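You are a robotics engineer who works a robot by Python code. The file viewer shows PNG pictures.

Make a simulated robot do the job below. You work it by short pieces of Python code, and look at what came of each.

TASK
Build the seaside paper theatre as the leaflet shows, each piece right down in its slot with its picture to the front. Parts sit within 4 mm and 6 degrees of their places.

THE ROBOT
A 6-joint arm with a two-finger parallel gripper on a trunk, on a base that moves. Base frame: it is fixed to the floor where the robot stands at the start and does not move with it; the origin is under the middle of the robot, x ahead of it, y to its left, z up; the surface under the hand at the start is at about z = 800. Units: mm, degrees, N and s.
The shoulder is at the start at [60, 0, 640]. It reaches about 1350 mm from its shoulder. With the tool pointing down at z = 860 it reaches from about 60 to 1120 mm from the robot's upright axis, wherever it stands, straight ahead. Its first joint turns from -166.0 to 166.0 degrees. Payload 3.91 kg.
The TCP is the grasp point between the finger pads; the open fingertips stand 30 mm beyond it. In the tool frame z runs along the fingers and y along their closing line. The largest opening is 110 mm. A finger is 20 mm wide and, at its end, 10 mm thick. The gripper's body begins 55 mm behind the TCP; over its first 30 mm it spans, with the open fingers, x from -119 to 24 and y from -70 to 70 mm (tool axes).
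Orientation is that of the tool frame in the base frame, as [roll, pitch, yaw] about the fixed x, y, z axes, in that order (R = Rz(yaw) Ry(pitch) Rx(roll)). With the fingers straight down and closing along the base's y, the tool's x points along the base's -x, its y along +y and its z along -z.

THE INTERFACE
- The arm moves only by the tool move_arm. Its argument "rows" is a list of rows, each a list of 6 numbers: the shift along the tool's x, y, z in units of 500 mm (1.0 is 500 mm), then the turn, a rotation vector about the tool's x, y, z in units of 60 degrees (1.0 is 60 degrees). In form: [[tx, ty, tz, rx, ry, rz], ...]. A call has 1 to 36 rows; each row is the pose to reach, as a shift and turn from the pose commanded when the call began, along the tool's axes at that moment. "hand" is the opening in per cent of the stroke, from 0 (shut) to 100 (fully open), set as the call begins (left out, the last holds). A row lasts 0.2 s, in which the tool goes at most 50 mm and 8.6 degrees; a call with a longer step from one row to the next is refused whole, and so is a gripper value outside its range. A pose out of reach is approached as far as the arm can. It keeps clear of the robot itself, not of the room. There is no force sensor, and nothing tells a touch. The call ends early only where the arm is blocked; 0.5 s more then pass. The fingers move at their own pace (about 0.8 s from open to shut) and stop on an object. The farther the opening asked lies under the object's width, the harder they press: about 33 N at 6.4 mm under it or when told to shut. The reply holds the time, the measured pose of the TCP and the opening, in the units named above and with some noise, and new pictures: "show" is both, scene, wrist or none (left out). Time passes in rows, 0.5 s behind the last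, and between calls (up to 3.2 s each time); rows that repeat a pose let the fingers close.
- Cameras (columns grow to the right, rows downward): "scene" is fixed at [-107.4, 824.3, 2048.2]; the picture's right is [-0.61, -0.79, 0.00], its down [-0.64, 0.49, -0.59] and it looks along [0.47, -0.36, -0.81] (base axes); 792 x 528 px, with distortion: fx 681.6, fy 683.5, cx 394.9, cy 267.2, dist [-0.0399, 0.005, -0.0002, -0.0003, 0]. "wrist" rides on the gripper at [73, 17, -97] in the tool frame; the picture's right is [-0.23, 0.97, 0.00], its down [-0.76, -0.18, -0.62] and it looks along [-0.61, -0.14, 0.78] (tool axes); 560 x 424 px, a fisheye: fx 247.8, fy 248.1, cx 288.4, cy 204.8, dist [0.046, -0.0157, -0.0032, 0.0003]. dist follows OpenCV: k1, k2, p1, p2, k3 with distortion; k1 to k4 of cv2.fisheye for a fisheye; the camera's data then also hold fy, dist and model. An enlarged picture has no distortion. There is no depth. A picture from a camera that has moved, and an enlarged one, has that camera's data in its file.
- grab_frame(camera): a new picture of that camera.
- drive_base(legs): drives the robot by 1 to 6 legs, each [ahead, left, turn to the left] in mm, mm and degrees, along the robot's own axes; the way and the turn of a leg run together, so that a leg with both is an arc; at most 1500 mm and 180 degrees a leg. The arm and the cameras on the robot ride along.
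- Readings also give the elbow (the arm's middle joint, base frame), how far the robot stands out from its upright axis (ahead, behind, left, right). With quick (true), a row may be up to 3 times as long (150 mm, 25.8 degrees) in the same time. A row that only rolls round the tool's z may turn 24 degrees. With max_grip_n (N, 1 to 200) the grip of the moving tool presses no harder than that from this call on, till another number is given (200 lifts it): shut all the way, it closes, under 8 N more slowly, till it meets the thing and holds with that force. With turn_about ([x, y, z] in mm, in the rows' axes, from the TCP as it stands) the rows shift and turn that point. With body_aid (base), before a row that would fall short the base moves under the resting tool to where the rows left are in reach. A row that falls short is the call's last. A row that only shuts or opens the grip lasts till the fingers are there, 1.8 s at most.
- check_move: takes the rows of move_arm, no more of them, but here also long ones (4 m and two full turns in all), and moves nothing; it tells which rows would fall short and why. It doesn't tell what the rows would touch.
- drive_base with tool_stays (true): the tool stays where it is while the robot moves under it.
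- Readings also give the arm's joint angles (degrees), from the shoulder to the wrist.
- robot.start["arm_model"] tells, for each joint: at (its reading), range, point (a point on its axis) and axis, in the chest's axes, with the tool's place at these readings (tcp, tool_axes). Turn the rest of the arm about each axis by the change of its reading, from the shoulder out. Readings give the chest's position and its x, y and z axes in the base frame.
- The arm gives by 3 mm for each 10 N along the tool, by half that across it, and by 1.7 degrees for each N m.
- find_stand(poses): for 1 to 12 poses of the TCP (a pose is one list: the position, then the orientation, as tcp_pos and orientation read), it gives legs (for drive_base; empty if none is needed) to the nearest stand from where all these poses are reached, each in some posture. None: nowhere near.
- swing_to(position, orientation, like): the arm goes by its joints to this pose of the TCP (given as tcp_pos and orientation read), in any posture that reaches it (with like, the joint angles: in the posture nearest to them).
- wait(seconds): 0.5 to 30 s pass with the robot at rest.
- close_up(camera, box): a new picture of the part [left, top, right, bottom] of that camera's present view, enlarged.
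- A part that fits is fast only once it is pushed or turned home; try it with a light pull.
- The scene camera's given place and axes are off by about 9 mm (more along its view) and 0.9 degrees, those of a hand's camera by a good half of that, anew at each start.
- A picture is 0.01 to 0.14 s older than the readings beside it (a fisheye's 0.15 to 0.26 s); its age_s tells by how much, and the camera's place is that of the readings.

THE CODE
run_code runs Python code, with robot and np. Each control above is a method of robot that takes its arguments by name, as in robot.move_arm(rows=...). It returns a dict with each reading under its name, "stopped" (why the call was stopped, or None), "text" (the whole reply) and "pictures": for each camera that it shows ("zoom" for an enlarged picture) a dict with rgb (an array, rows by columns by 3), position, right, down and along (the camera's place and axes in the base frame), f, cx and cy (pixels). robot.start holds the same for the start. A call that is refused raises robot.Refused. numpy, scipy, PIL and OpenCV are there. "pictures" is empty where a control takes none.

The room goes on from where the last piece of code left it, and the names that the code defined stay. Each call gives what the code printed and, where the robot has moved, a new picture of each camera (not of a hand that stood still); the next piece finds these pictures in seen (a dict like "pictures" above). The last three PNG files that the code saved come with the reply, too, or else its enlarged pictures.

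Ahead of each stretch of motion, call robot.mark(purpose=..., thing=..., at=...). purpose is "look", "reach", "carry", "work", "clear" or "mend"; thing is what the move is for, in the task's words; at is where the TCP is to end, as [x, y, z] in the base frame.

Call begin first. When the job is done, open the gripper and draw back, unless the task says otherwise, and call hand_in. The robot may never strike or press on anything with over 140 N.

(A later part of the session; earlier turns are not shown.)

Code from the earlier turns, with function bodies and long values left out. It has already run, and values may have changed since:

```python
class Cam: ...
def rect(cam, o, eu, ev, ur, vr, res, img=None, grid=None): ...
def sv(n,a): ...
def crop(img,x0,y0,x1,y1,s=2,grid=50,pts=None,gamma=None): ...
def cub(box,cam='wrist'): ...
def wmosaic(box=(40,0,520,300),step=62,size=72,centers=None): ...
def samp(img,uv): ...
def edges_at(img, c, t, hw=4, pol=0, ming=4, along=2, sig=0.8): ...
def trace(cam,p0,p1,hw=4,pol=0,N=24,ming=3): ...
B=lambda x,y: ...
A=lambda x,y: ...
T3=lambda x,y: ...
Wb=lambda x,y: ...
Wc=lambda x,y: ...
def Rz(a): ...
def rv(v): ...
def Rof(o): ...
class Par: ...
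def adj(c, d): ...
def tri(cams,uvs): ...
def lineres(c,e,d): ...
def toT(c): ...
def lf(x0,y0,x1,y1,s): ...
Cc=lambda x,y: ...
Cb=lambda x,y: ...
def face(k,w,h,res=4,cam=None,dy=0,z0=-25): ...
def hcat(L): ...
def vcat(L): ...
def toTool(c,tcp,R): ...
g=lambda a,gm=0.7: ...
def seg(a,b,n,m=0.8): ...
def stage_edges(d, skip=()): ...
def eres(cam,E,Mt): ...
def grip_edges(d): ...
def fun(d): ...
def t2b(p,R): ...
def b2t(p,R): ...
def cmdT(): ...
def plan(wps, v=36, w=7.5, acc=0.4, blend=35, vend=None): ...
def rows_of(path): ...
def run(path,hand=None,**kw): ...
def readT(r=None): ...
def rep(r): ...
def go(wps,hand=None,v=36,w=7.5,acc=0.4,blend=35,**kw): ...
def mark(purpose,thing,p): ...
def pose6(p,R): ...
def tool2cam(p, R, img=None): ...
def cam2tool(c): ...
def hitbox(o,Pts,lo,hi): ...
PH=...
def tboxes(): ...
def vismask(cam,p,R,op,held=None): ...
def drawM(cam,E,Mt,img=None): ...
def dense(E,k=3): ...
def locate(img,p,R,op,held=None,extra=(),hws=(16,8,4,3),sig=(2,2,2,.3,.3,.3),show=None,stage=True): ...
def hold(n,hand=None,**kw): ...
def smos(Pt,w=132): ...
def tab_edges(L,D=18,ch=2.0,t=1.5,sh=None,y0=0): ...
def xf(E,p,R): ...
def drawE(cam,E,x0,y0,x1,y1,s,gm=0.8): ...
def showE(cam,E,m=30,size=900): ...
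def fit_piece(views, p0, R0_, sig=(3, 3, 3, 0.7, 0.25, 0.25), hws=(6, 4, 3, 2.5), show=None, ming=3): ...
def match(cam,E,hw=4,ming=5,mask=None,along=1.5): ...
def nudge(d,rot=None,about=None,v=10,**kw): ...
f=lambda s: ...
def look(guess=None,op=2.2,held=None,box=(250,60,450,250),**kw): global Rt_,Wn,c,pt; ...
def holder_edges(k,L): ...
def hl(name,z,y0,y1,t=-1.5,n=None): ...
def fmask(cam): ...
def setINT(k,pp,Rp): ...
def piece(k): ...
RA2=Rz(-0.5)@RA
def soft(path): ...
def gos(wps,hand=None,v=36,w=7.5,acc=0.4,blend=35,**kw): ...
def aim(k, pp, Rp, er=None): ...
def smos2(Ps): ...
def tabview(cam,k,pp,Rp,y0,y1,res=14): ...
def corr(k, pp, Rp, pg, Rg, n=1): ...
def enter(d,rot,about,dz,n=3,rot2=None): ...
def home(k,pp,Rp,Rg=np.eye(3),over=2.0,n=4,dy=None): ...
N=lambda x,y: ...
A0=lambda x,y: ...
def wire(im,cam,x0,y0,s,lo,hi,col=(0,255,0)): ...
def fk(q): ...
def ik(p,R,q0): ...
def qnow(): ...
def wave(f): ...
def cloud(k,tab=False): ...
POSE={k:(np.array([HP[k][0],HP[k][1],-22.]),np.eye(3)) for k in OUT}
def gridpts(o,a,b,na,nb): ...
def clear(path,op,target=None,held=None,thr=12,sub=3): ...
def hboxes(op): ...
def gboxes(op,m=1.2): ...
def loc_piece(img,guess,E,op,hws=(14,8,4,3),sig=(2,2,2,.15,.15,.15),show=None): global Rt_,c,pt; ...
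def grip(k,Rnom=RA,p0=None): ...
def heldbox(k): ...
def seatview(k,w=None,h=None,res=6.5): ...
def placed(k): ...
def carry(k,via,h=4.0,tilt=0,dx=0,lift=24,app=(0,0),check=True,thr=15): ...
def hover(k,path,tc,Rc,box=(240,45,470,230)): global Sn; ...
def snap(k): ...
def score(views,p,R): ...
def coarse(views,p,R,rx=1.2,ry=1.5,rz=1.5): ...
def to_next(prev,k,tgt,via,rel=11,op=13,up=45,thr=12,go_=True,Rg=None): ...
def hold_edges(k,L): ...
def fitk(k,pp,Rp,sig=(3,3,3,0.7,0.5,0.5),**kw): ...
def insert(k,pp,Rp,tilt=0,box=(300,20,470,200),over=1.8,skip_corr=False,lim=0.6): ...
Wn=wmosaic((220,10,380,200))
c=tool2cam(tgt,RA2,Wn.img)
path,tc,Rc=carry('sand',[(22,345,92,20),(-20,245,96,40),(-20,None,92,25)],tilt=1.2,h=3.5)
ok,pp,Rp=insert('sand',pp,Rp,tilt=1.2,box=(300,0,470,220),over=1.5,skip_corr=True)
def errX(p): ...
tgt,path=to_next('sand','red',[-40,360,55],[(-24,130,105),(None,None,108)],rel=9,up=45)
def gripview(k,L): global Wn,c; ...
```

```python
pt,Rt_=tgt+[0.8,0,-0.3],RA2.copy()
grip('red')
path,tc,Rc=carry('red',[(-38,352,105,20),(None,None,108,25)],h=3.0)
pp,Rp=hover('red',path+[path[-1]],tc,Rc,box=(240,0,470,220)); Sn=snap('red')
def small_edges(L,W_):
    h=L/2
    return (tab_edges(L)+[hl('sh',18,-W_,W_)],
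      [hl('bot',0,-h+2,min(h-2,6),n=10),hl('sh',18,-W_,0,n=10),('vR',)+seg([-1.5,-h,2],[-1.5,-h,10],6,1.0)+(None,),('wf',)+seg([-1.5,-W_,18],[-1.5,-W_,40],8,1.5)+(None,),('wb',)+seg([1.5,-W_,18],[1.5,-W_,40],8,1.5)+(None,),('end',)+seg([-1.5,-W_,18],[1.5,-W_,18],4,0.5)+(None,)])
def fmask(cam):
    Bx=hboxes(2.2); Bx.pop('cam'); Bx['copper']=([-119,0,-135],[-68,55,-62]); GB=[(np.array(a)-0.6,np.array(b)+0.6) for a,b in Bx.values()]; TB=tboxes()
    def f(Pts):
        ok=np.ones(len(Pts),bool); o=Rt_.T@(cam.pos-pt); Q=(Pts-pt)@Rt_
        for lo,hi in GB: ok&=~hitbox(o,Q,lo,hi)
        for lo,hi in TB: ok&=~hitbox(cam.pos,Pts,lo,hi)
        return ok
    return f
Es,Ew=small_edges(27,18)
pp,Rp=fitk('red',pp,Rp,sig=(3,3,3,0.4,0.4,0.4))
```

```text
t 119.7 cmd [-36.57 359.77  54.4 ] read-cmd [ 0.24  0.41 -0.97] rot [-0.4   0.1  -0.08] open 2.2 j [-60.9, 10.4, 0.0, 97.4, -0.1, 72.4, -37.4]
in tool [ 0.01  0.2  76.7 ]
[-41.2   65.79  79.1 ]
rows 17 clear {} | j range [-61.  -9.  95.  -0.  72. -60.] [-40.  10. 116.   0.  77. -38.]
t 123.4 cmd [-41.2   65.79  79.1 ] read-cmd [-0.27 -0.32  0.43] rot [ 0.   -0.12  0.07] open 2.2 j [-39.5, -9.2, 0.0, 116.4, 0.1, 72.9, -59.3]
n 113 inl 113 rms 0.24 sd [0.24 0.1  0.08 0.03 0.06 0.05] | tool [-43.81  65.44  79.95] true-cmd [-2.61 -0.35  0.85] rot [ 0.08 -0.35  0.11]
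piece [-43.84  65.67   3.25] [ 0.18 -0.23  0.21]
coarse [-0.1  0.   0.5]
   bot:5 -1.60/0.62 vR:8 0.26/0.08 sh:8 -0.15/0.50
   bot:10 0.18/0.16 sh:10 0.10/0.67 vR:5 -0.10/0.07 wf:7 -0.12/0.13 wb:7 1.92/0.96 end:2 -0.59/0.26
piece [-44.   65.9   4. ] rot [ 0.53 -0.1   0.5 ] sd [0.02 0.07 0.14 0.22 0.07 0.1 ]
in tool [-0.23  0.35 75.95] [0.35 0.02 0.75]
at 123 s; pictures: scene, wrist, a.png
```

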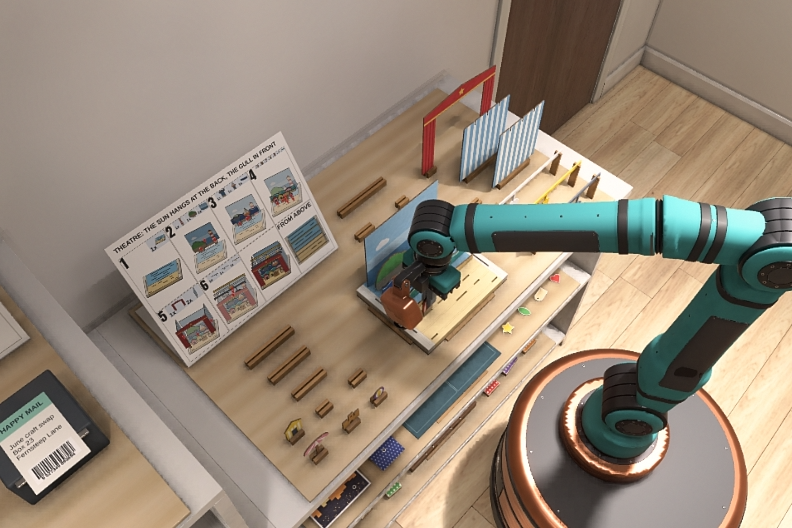

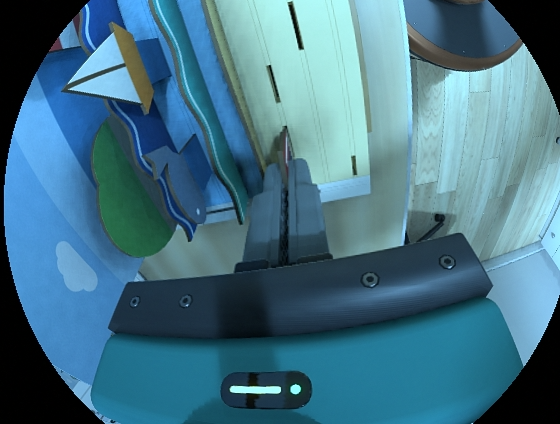

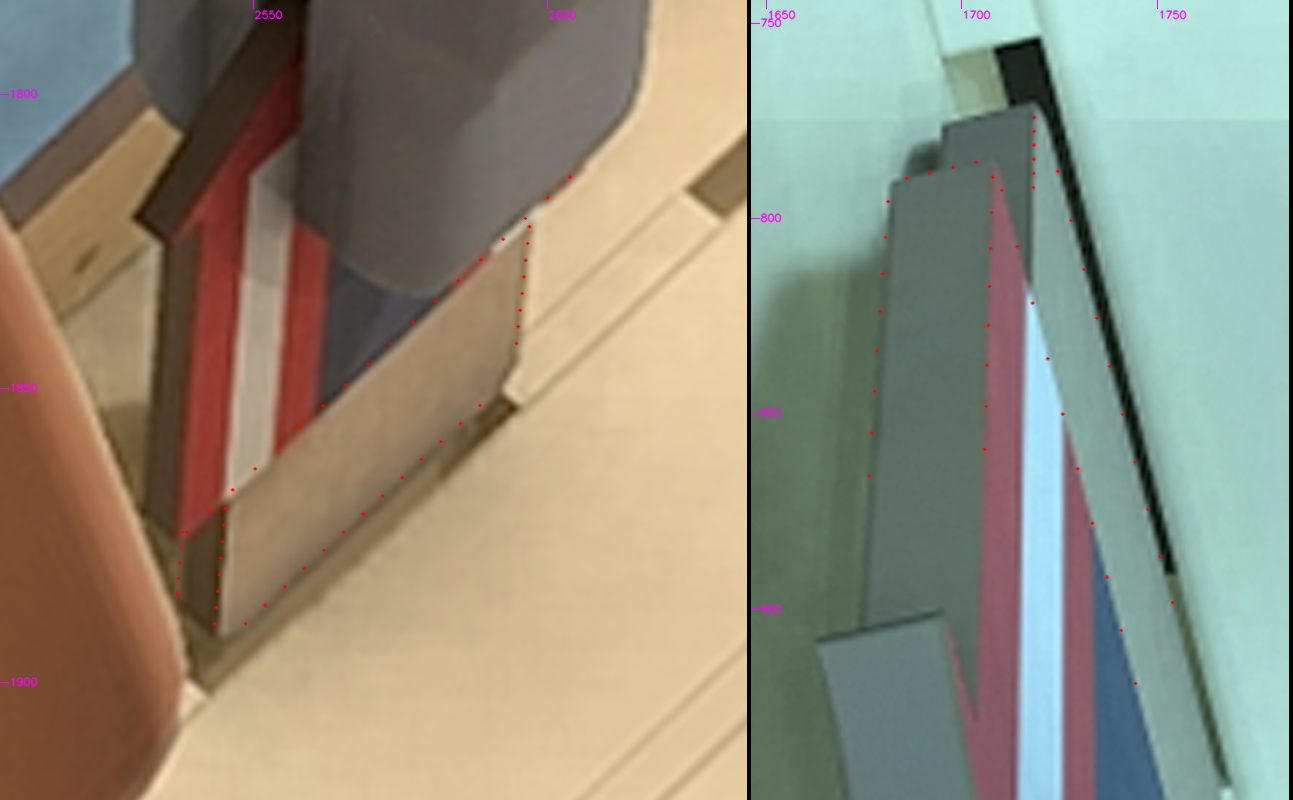

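```python
Rp=rv([0.25,-0.1,0.35])
ok,pp,Rp=insert('red',pp+[0.03,0,0],Rp,box=(250,0,440,220),over=1.6,skip_corr=True); sv('a',seatview('red',res=8))
```

```text
lead [-43.97  65.9    4.  ] yaw 0.35
t 125.3 cmd [-41.24  65.88  72.05] read-cmd [ 0.11 -0.16  0.58] rot [-0.2  -0.02 -0.08] open 2.2 j [-39.6, -9.0, 0.0, 116.8, 0.0, 72.3, -58.7]
n 113 inl 113 rms 0.25 sd [0.22 0.09 0.07 0.03 0.06 0.05] | tool [-43.68  66.23  73.39] true-cmd [-2.44  0.35  1.34] rot [-0.06 -0.26 -0.04]
piece [-43.95  66.52  -2.56] [ 0.11 -0.01 -0.15]
t 126.6 cmd [-41.24  65.36  55.01] read-cmd [0.37 0.11 1.62] rot [-0.1  -0.02 -0.08] open 2.2 j [-39.5, -8.7, 0.0, 118.2, 0.1, 70.6, -58.9]
n 110 inl 110 rms 0.26 sd [0.17 0.08 0.06 0.03 0.05 0.04] | tool [-43.63  65.41  58.38] true-cmd [-2.39  0.04  3.36] rot [ 0.01 -0.27 -0.05]
piece [-43.88  65.79 -17.57] [ 0.18 -0.02 -0.16]
at 127 s; pictures: scene, wrist, a.png
```

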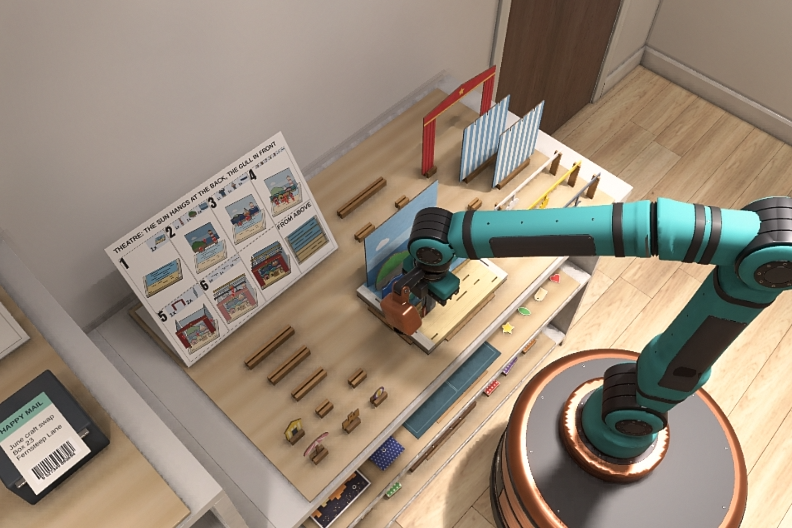

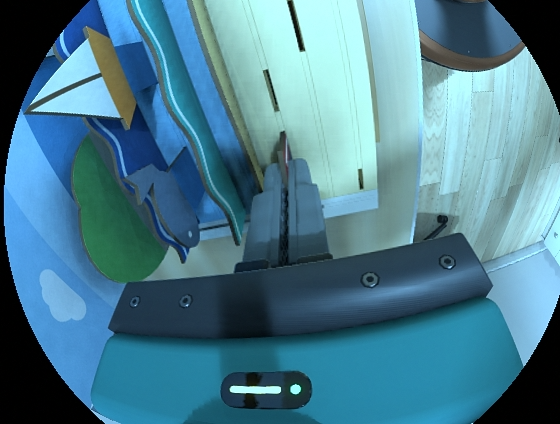

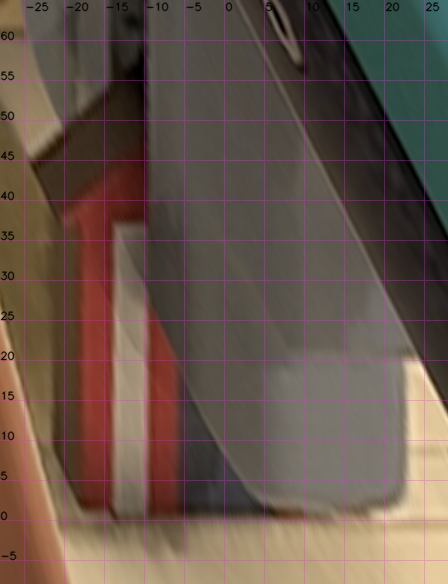

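```python
def errX(p): return np.array([-2.1-0.0018*(p[1]+74),0.3+0.003*(p[0]-0),0.6])
tgt,path=to_next('red','yellow',[-40,435,55],[(None,None,112)],rel=11,up=52)
gripview('yellow',32)
```

```text
rows 20 clear {('tip1', 'red'): (4.1, 0), ('fin1', 'red'): (4.1, 0), ('tip-1', 'red'): (4.8, 0), ('fin-1', 'red'): (5.0, 0)} | j range [-65. -10.  86.  -0.  71. -59.] [-39.  16. 118.   0.  80. -34.]
t 127.2 cmd [-41.24  65.36  55.01] read-cmd [-0.47  0.55  1.12] rot [-0.1   0.08 -0.08] open 12.2 j [-39.5, -8.6, 0.0, 118.3, 0.1, 70.4, -58.9]
t 131.3 cmd [-36.98 434.82  54.4 ] read-cmd [ 1.75 -0.4  -0.77] rot [-0.1   0.3  -0.28] open 12.2 j [-64.4, 16.0, 0.0, 89.9, 0.1, 74.2, -33.9]
at 131 s; pictures: scene, wrist, a.png
```

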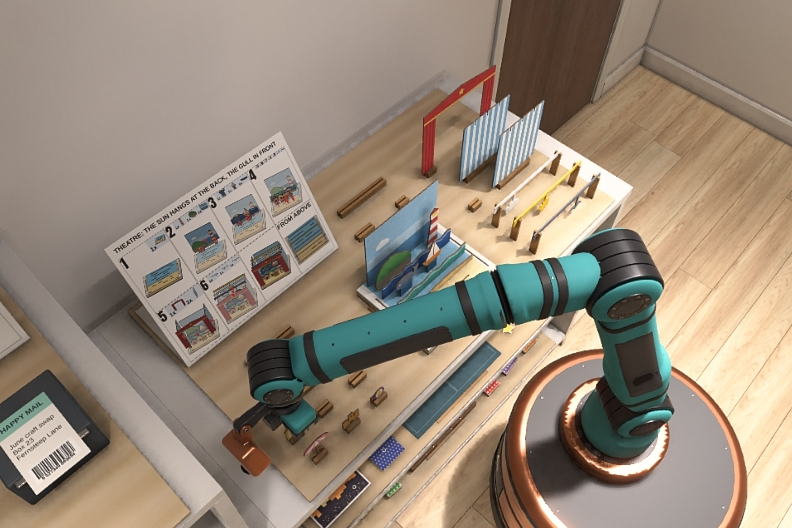

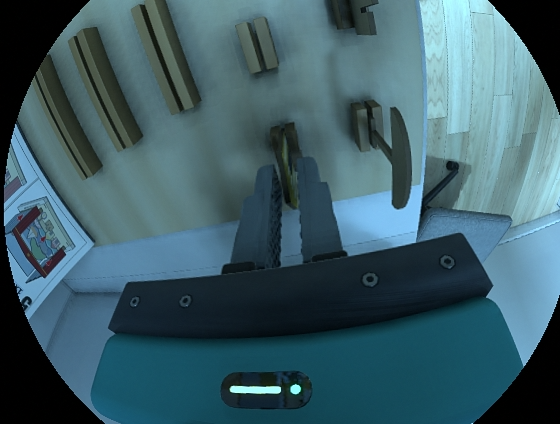

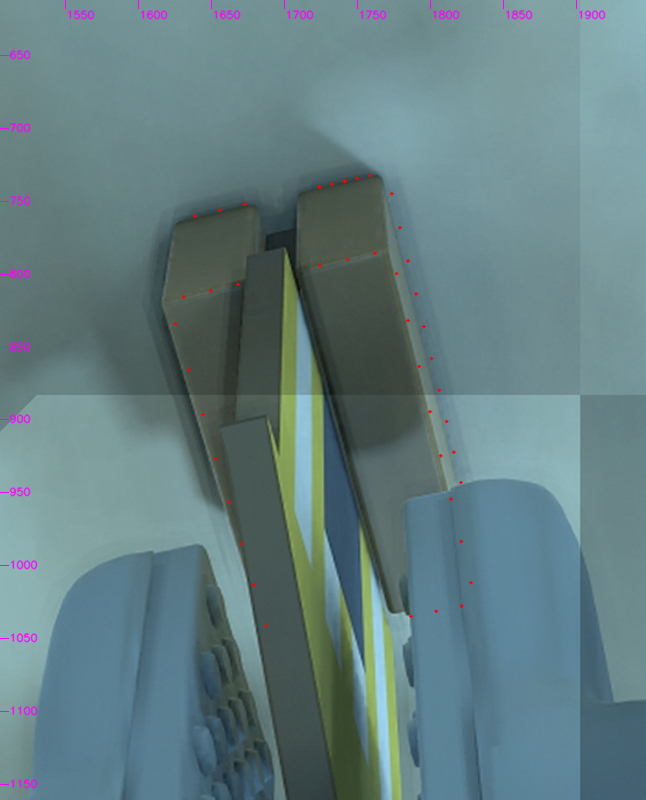

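```python
pt,Rt_=tgt+[-0.8,0,-0.3],RA2.copy()
grip('yellow')
path,tc,Rc=carry('yellow',[(-38,425,112,20),(-44,130,158,40),(None,None,158,22)],h=2.5)
pp,Rp=hover('yellow',path+[path[-1]],tc,Rc,box=(240,0,470,220)); Sn=snap('yellow')
Es,Ew=small_edges(27,18)
pp,Rp=fitk('yellow',pp,Rp,sig=(3,3,3,0.3,0.4,0.2))
```

```text
t 131.9 cmd [-36.98 434.82  54.4 ] read-cmd [ 2.24 -0.48 -0.87] rot [-0.1   0.3  -0.28] open 2.0 j [-64.4, 16.0, 0.0, 89.8, 0.1, 74.2, -34.0]
in tool [-0.01  0.2  76.7 ]
[-41.4   19.82  78.6 ]
rows 22 clear {('HELD', 'red'): (5.7, 21)} | j range [-65. -12.  87.  -0.  73. -64.] [-35.  16. 118.   0.  81. -34.]
t 136.7 cmd [-41.4   19.82  78.6 ] read-cmd [ 0.59 -0.72 -0.57] rot [-0.2  -0.02 -0.23] open 2.0 j [-34.8, -11.4, 0.0, 118.3, -0.1, 73.2, -63.5]
n 144 inl 144 rms 0.17 sd [0.22 0.07 0.06 0.02 0.05 0.04] | tool [-44.07  19.38  79.45] true-cmd [-2.67 -0.45  0.85] rot [-0.11 -0.37 -0.36]
piece [-44.08  19.37   2.75] [-0.01 -0.25 -0.26]
coarse [0.  0.3 0. ]
   vR:8 0.14/0.07 sh:5 -0.83/0.35
   bot:8 0.01/0.03 sh:10 0.16/0.67 vR:5 0.01/0.10 wf:8 -0.24/0.77 wb:7 1.78/0.80 end:3 -0.14/0.24
piece [-44.17  19.61   3.28] rot [ 0.08 -0.13 -0.1 ] sd [0.02 0.07 0.17 0.21 0.06 0.09]
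in tool [-0.24  0.3  76.18] [0.09 0.01 0.61]
at 137 s; pictures: scene, wrist, a.png
```

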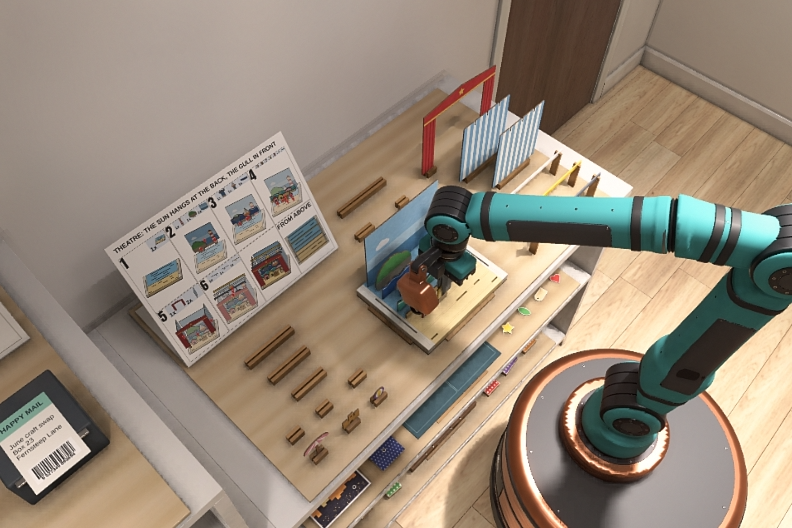

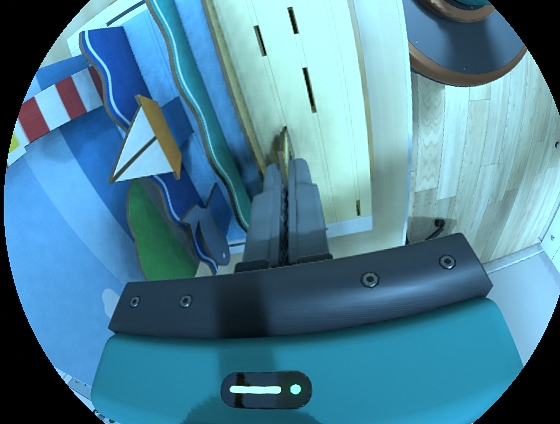

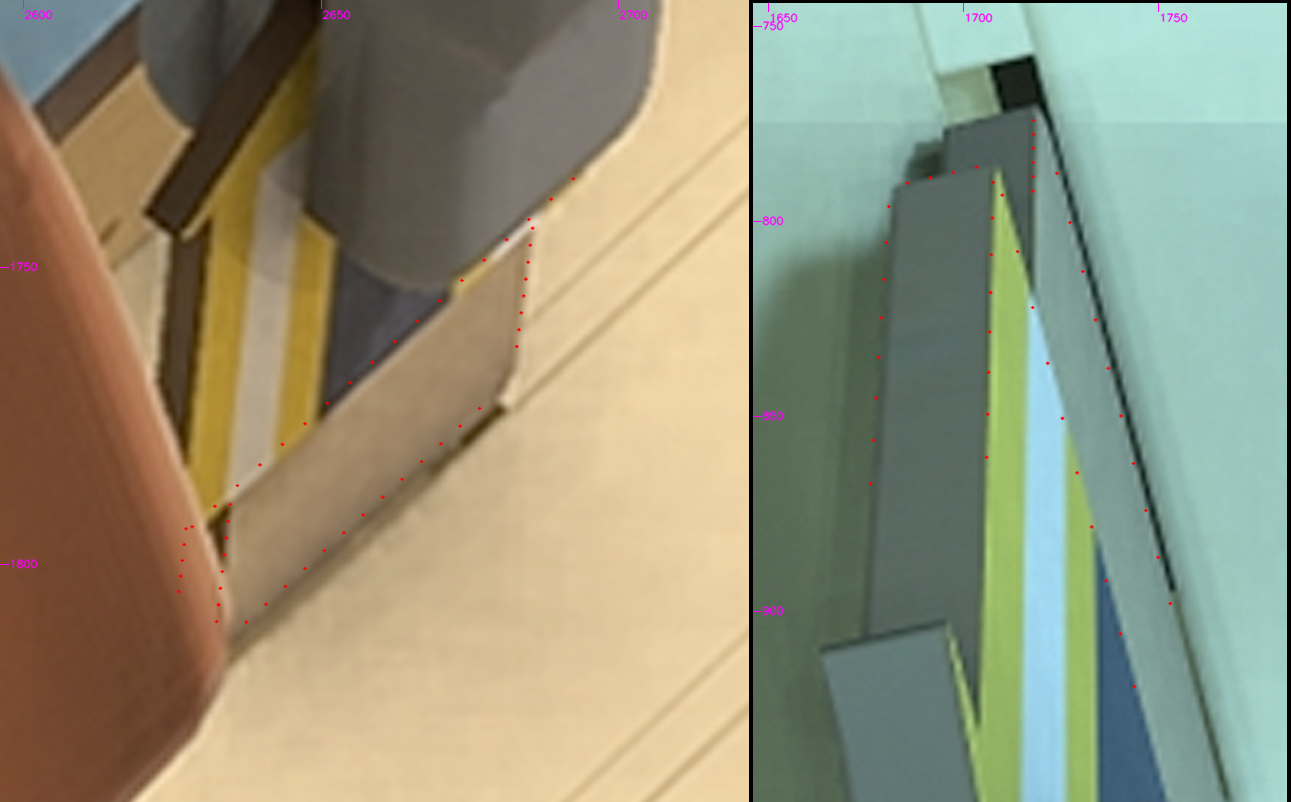

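```python
ok,pp,Rp=insert('yellow',np.array([-44.1,19.5,2.6]),rv([0,-0.15,-0.15]),box=(250,0,440,220),over=1.6,skip_corr=True); sv('a',seatview('yellow',res=8))
```

```text
lead [-44.1  19.5   2.6] yaw -0.15
t 138.2 cmd [-41.3   20.32  73.  ] read-cmd [ 0.98 -0.69  0.33] rot [-0.2   0.08 -0.23] open 2.0 j [-34.8, -11.1, 0.0, 118.7, 0.0, 72.6, -63.6]
n 144 inl 144 rms 0.21 sd [0.2  0.07 0.06 0.02 0.05 0.04] | tool [-43.72  20.45  74.48] true-cmd [-2.43  0.13  1.48] rot [-0.23 -0.36 -0.36]
piece [-43.76  20.43  -2.38] [-0.11 -0.15 -0.15]
t 139.5 cmd [-41.3   19.9   55.78] read-cmd [-1.01 -0.06  2.26] rot [-0.1  -0.02 -0.23] open 2.0 j [-34.7, -10.8, 0.0, 120.1, 0.0, 70.8, -63.7]
n 133 inl 133 rms 0.2 sd [0.19 0.06 0.06 0.02 0.05 0.04] | tool [-43.89  20.29  58.42] true-cmd [-2.59  0.4   2.64] rot [-0.19 -0.4  -0.35]
piece [-43.87  20.32 -18.44] [-0.07 -0.19 -0.14]
at 140 s; pictures: scene, wrist, a.png
```

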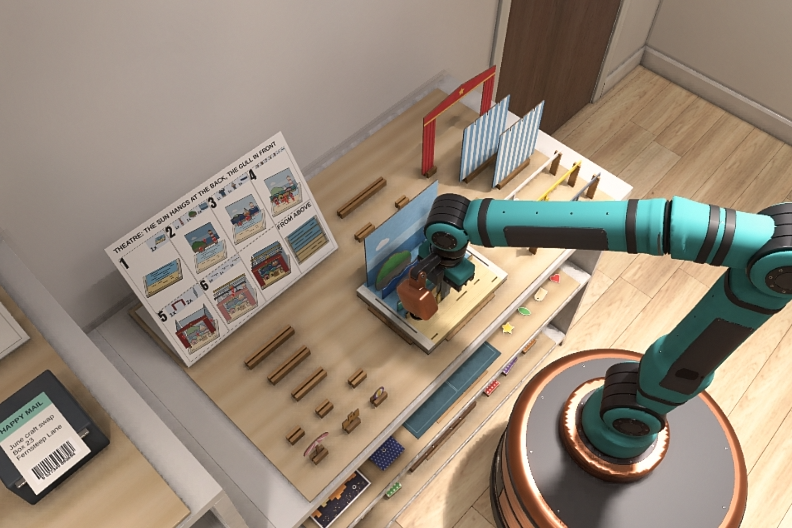

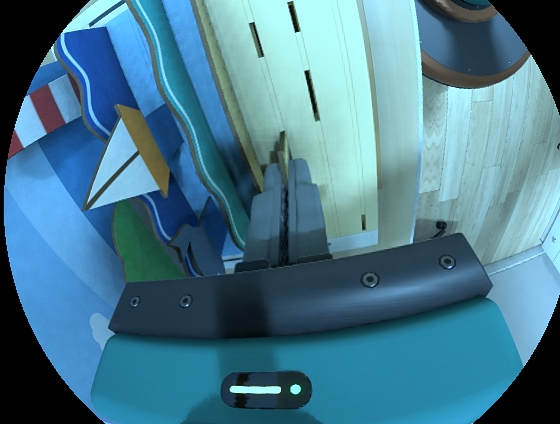

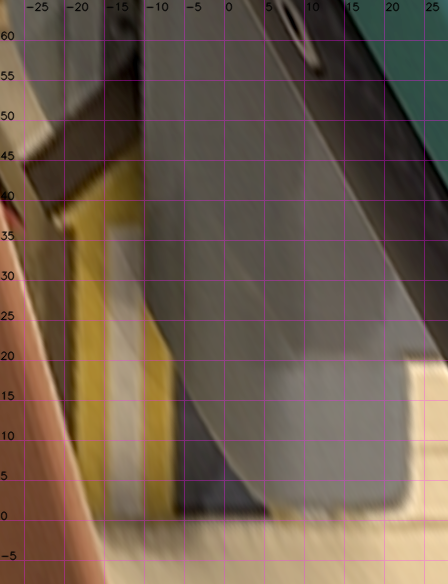

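```python
def errX(p): return np.array([-2.3-0.0022*(p[1]+74),0.1+0.003*(p[0]-0),0.6])
tgt,path=to_next('yellow','parasol',[-100,430,62],[(-62,110,120),(None,None,118)],rel=11,up=58)
gripview('parasol',32)
```

```text
rows 21 clear {('tip-1', 'sand'): (9.7, 0), ('tip1', 'yellow'): (4.4, 0), ('fin1', 'yellow'): (4.4, 0), ('tip-1', 'yellow'): (4.6, 0), ('fin-1', 'yellow'): (4.7, 0)} | j range [-68. -12.  90.  -0.  71. -64.] [-35.  13. 120.   0.  79. -31.]
t 140.1 cmd [-41.3   19.9   55.78] read-cmd [ 0.8  -0.14 -1.44] rot [-0.2   0.18  0.17] open 12.0 j [-34.7, -10.7, 0.0, 120.2, 0.0, 70.7, -64.2]
t 144.7 cmd [-96.59 430.2   61.4 ] read-cmd [ 0.86  0.   -1.27] rot [-0.1   0.2  -0.08] open 12.0 j [-68.2, 12.5, 0.0, 93.9, 0.1, 73.6, -30.2]
at 145 s; pictures: scene, wrist, a.png
```

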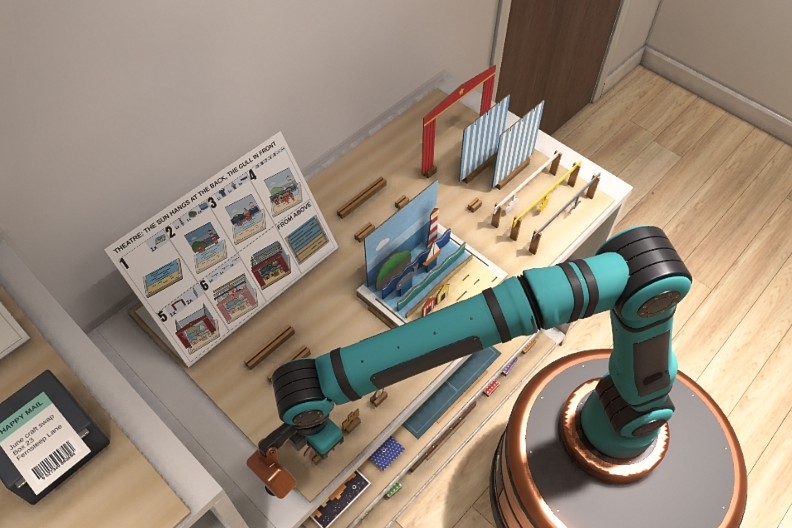

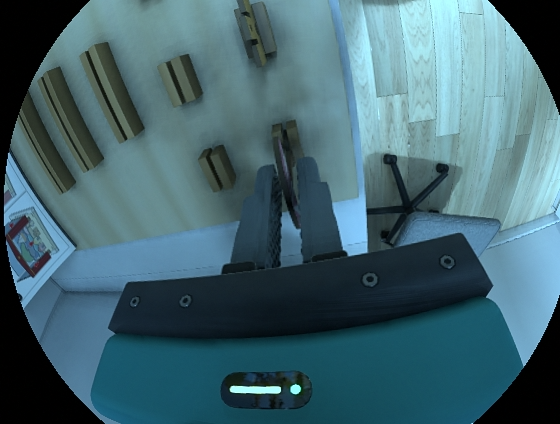

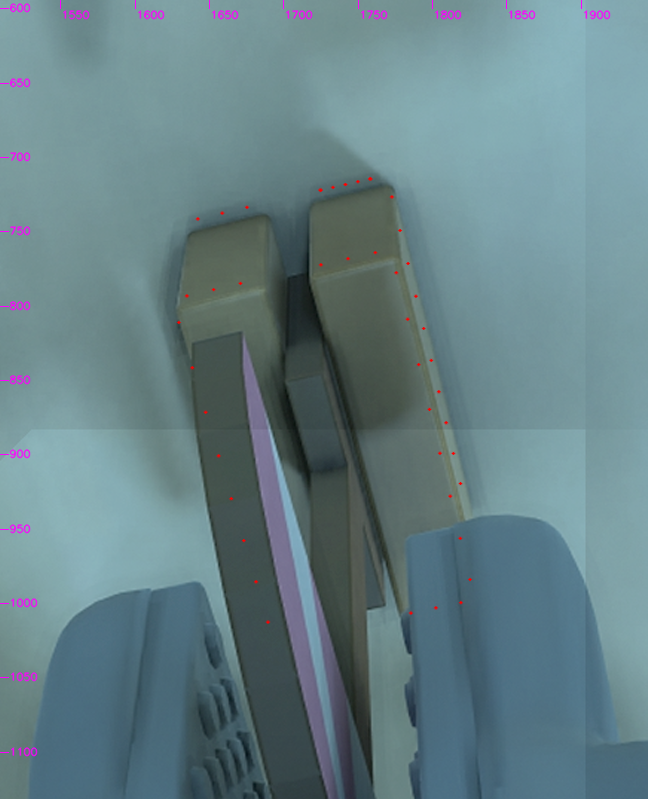

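```python
pt,Rt_=tgt+[0.1,-0.8,-0.3],RA2.copy()
grip('parasol')
path,tc,Rc=carry('parasol',[(-96,428,140,22),(-72,40,132,40),(None,None,125,22)],h=2.5)
pp,Rp=hover('parasol',path+[path[-1]],tc,Rc,box=(240,0,470,240)); Sn=snap('parasol')
Es=tab_edges(21,D=23)
Ew=[hl('bot',0,-8.5,8,n=10),('vR',)+seg([-1.5,-10.5,2],[-1.5,-10.5,23],10,1.0)+(None,),('vRb',)+seg([1.5,-10.5,2],[1.5,-10.5,23],10,1.0)+(None,)]
PH['red']=PH['yellow']=(19,46)
pp,Rp=fitk('parasol',pp,Rp,sig=(3,3,3,0.3,0.4,0.2))
```

```text
t 145.5 cmd [-96.59 430.2   61.4 ] read-cmd [ 1.01 -0.32 -1.17] rot [-0.1   0.2  -0.08] open 2.3 j [-68.2, 12.5, 0.0, 93.9, 0.1, 73.6, -30.2]
in tool [-0.8   0.21 83.7 ]
[-41.32 -58.77  85.6 ]
rows 23 clear {('HELD', 'yellow'): (13.5, 16)} | j range [-68. -15.  88.  -0.  74. -74.] [-25.  12. 120.   0.  81. -31.]
t 150.3 cmd [-41.32 -58.77  85.6 ] read-cmd [ 0.11 -0.33 -1.37] rot [-0.3   0.08 -0.23] open 2.3 j [-25.4, -14.2, 0.0, 120.0, -0.1, 74.5, -72.9]
n 171 inl 149 rms 0.2 sd [0.29 0.17 0.09 0.05 0.07 0.06] | tool [-43.82 -58.9   87.07] true-cmd [-2.5  -0.13  1.47] rot [-0.22 -0.34 -0.35]
piece [-43.84 -58.27   3.37] [-0.12 -0.22 -0.25]
coarse [-0.1 -0.9 -1. ]
   bot:10 -0.01/0.13 vR:2 0.53/0.65 vL:1 -2.15/0.00
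   bot:10 0.04/0.07 vR:8 -0.93/0.61 vRb:10 0.22/0.49
piece [-44.06 -58.93  -0.33] rot [-0.18  0.08 -0.01] sd [0.02 0.12 0.14 0.29 0.14 0.13]
in tool [-0.15  0.42 87.39] [-0.06  0.2   0.69]
at 150 s; pictures: scene, wrist, a.png
```

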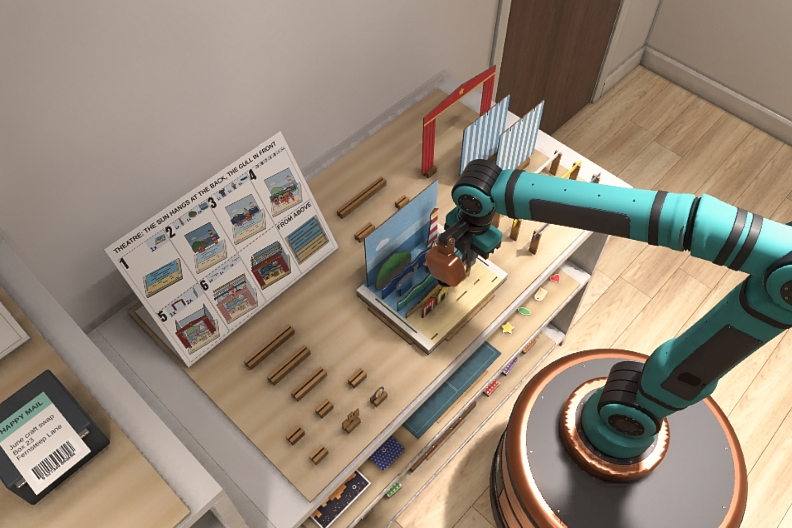

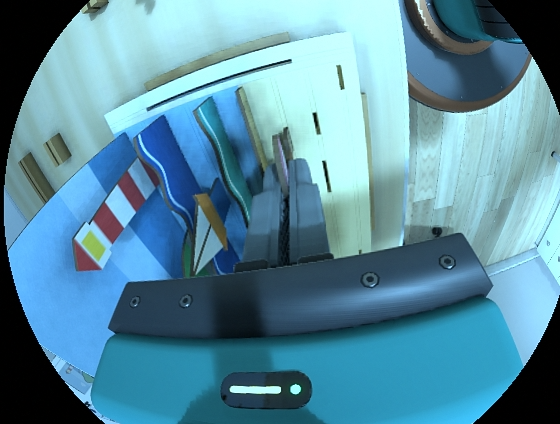

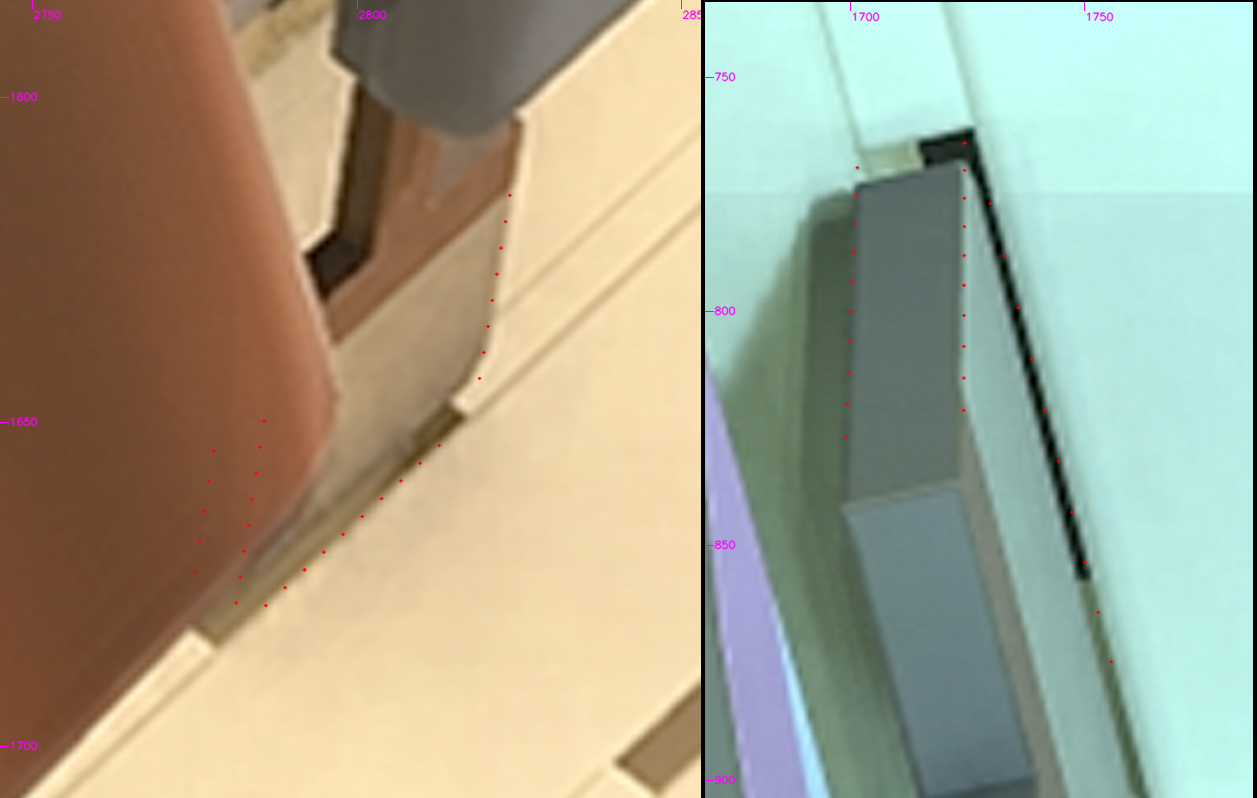

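```python
c,pt,Rt_=locate(Wn.img,pt,Rt_,2.2,held=heldbox('parasol'),show='b',hws=(4,3,3))
pp,Rp=piece('parasol')
Es=[hl('sh',18,-10,4,n=8),('vR',)+seg([-1.5,-10.5,2],[-1.5,-10.5,22],10,1.0)+(None,)]
Ew=[hl('bot',0,-8.5,8,n=10)[:3]+(np.array([0,0,1.]),),('vR',)+seg([-1.5,-10.5,2],[-1.5,-10.5,18],10,1.0)+(None,),('vRb',)+seg([1.5,-10.5,2],[1.5,-10.5,23],10,1.0)+(None,),('e',)+seg([-1.5,-10.5,2],[1.5,-10.5,2],4,0.5)+(None,)]
pp,Rp=fit_piece([(Sn,Es,0.3,None),(c,Ew,0.4,None)],pp+[-0.1,-0.3,0],Rp,hws=(2.5,2),sig=(1,1,1,0.3,0.3,0.2),show='a')
```

```text
n 171 inl 149 rms 0.19 sd [0.29 0.17 0.09 0.05 0.07 0.06] | tool [-43.86 -58.89  87.1 ] true-cmd [-2.54 -0.12  1.5 ] rot [-0.22 -0.37 -0.35]
piece [-43.85 -58.27   3.39] [-0.12 -0.25 -0.25]
   sh:8 -0.04/0.09 vR:10 -0.03/0.12
   bot:10 0.10/0.14 vR:9 -0.86/0.15 vRb:10 0.39/0.07
piece [-44.05 -59.12   4.14] rot [-0.29 -0.04 -0.23] sd [0.02 0.07 0.13 0.25 0.09 0.13]
at 150 s; pictures: b.png, a.png
```

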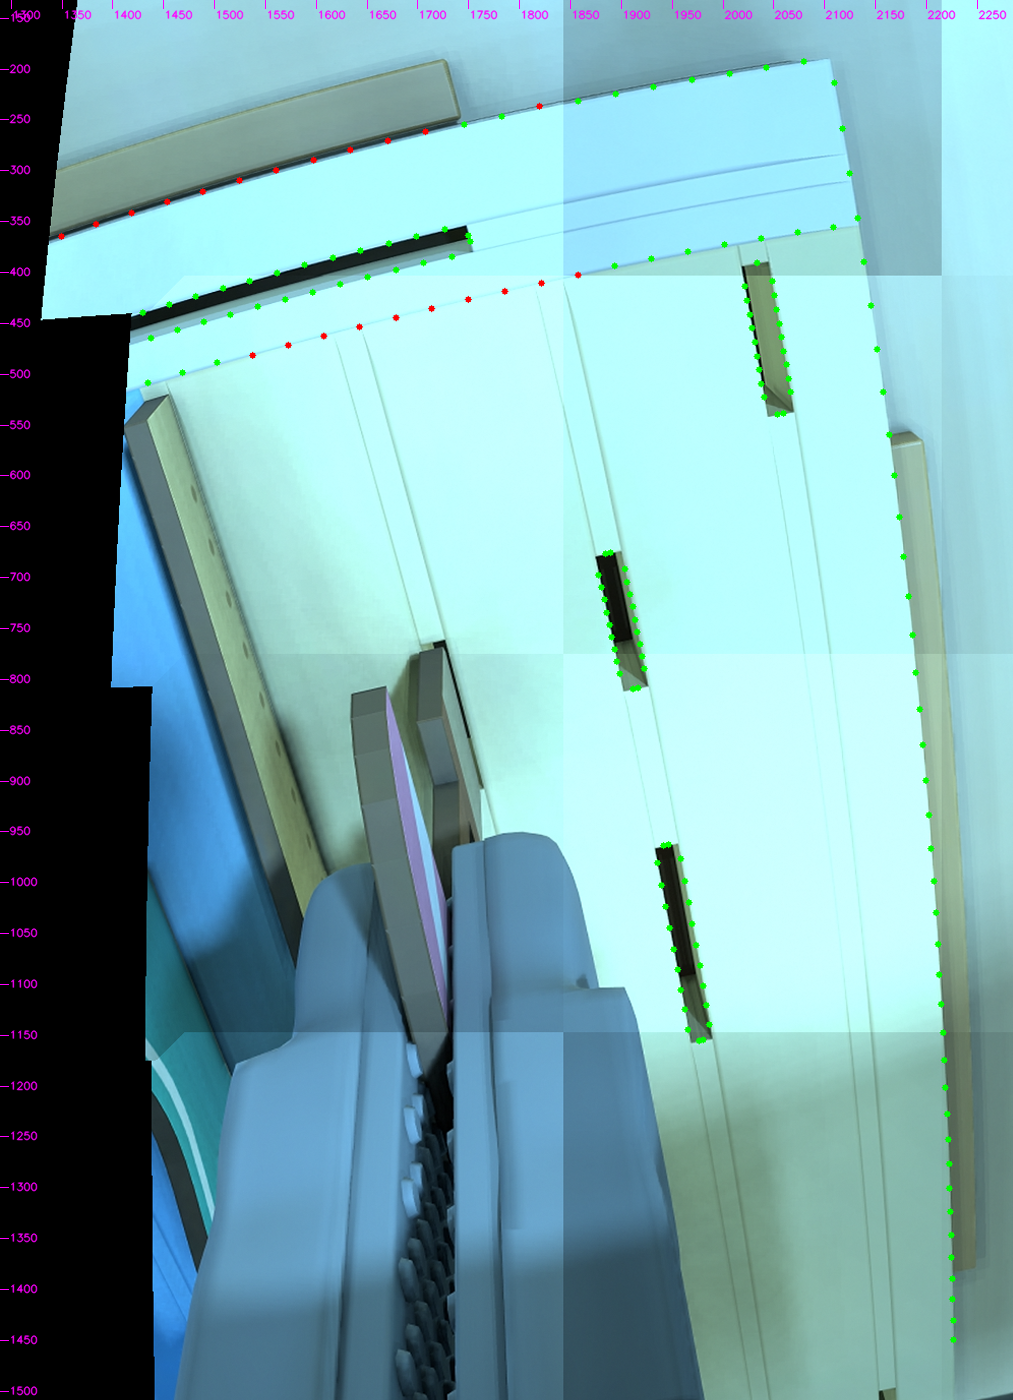

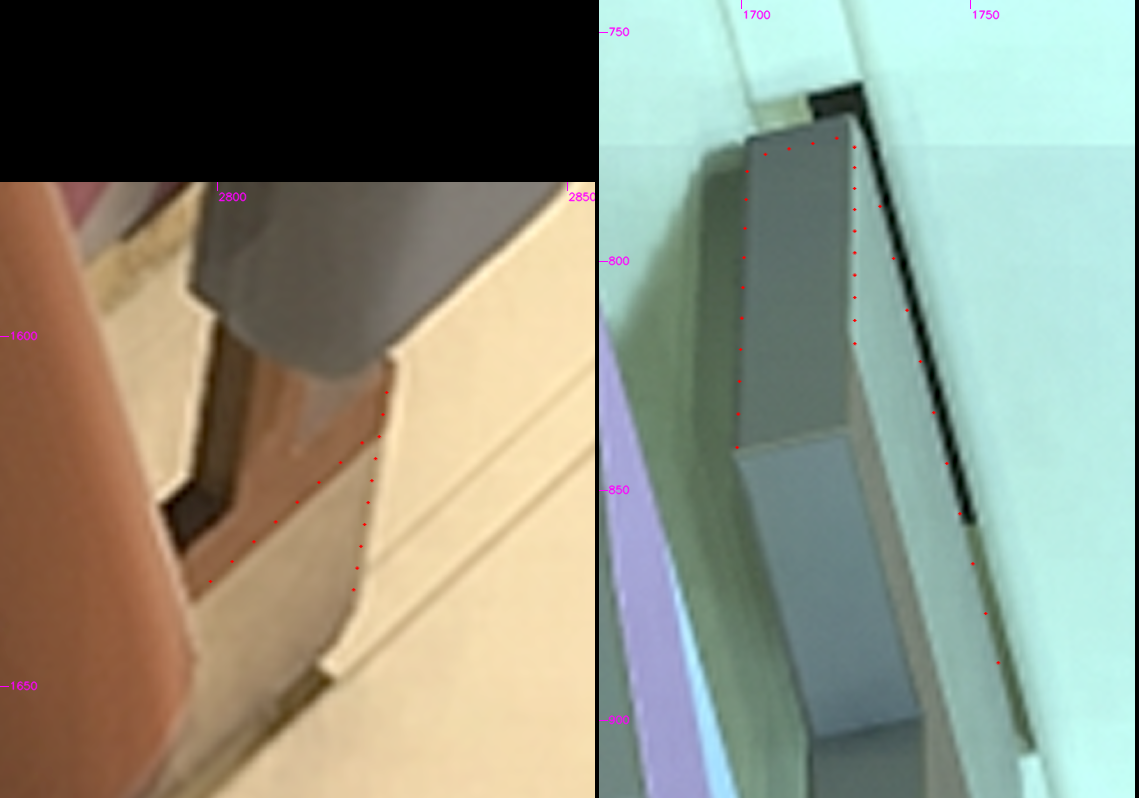

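```python
ok,pp,Rp=insert('parasol',np.array([-44.0,-59.15,3.9]),rv([-0.2,-0.1,-0.23]),box=(250,20,440,220),over=1.6,skip_corr=True); sv('a',seatview('parasol',res=8))
```

```text
lead [-44.   -59.15   3.9 ] yaw -0.23
t 152.0 cmd [-41.32 -57.62  78.67] read-cmd [ 0.74 -0.06  1.56] rot [-0.2   0.08 -0.23] open 2.3 j [-25.6, -14.1, 0.0, 120.5, -0.1, 73.8, -72.7]
n 163 inl 146 rms 0.22 sd [0.27 0.16 0.09 0.05 0.07 0.05] | tool [-43.5  -57.56  80.57] true-cmd [-2.18  0.06  1.9 ] rot [-0.2  -0.21 -0.36]
piece [-43.85 -57.77  -2.62] [-0.17  0.05 -0.24]
t 153.3 cmd [-41.32 -57.85  61.69] read-cmd [-0.96 -0.37  3.64] rot [ 0.1   0.08 -0.23] open 2.3 j [-25.4, -13.8, 0.0, 121.8, 0.1, 72.1, -73.0]
n 158 inl 141 rms 0.2 sd [0.22 0.13 0.07 0.04 0.06 0.05] | tool [-43.56 -57.88  65.46] true-cmd [-2.24 -0.03  3.77] rot [-0.09 -0.29 -0.35]
piece [-43.8  -57.94 -17.74] [-0.06 -0.03 -0.24]
at 153 s; pictures: scene, wrist, a.png
```

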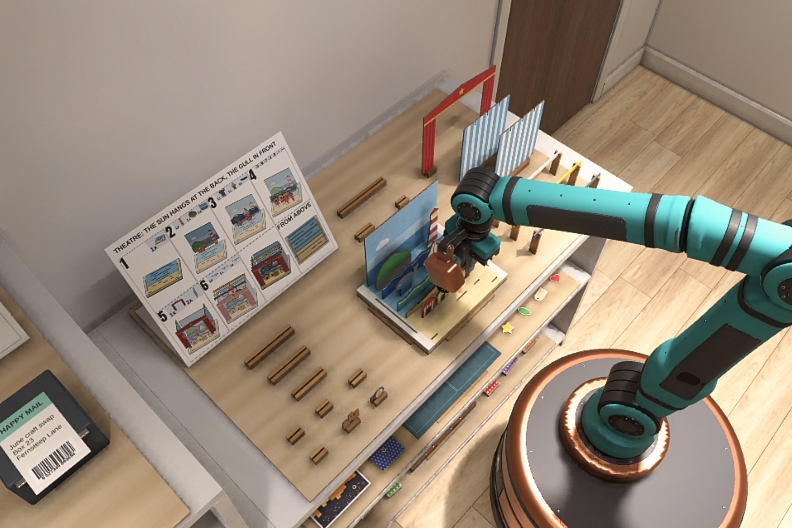

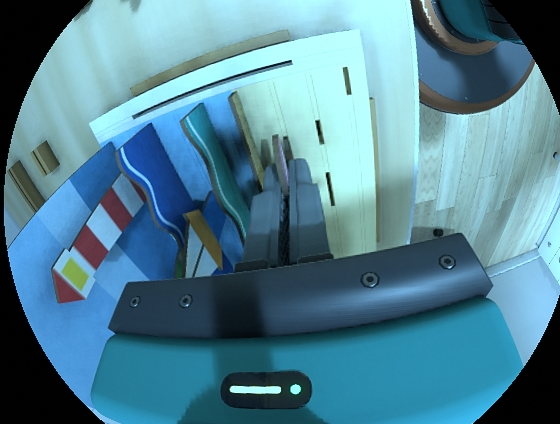

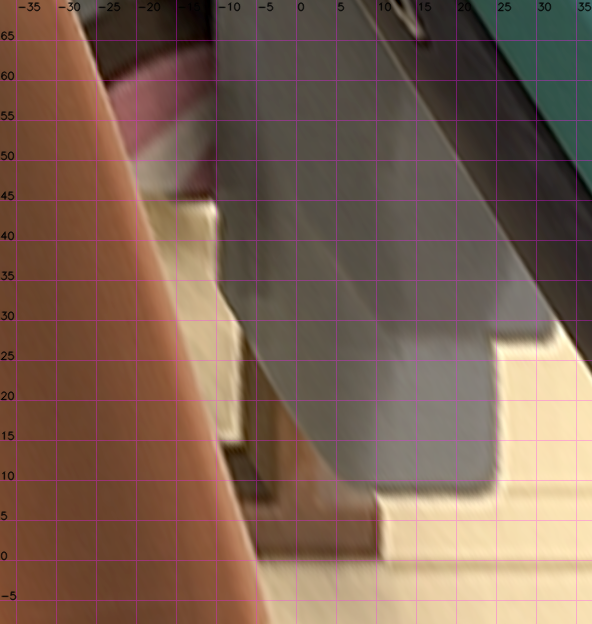

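```python
tgt,path=to_next('parasol','castle',[-100,345,40],[(-85,20,118),(None,None,100)],rel=10,up=52)
gripview('castle',33)
```

```text
rows 21 clear {('tip1', 'parasol'): (3.7, 0), ('fin1', 'parasol'): (3.7, 0), ('tip-1', 'parasol'): (4.2, 0), ('fin-1', 'parasol'): (4.3, 0)} | j range [-64. -16. 100.  -0.  70. -74.] [-25.   6. 122.   0.  78. -34.]
t 154.1 cmd [-41.32 -57.85  61.69] read-cmd [-0.14 -0.3   0.44] rot [-0.1   0.08  0.17] open 10.7 j [-25.4, -13.7, 0.0, 122.0, 0.1, 71.9, -73.4]
t 158.6 cmd [-96.78 345.2   39.4 ] read-cmd [ 0.76 -0.1  -0.37] rot [-0.1  -0.1   0.12] open 10.7 j [-64.4, 6.3, 0.0, 104.2, -0.2, 69.4, -34.0]
at 159 s; pictures: scene, wrist, a.png
```

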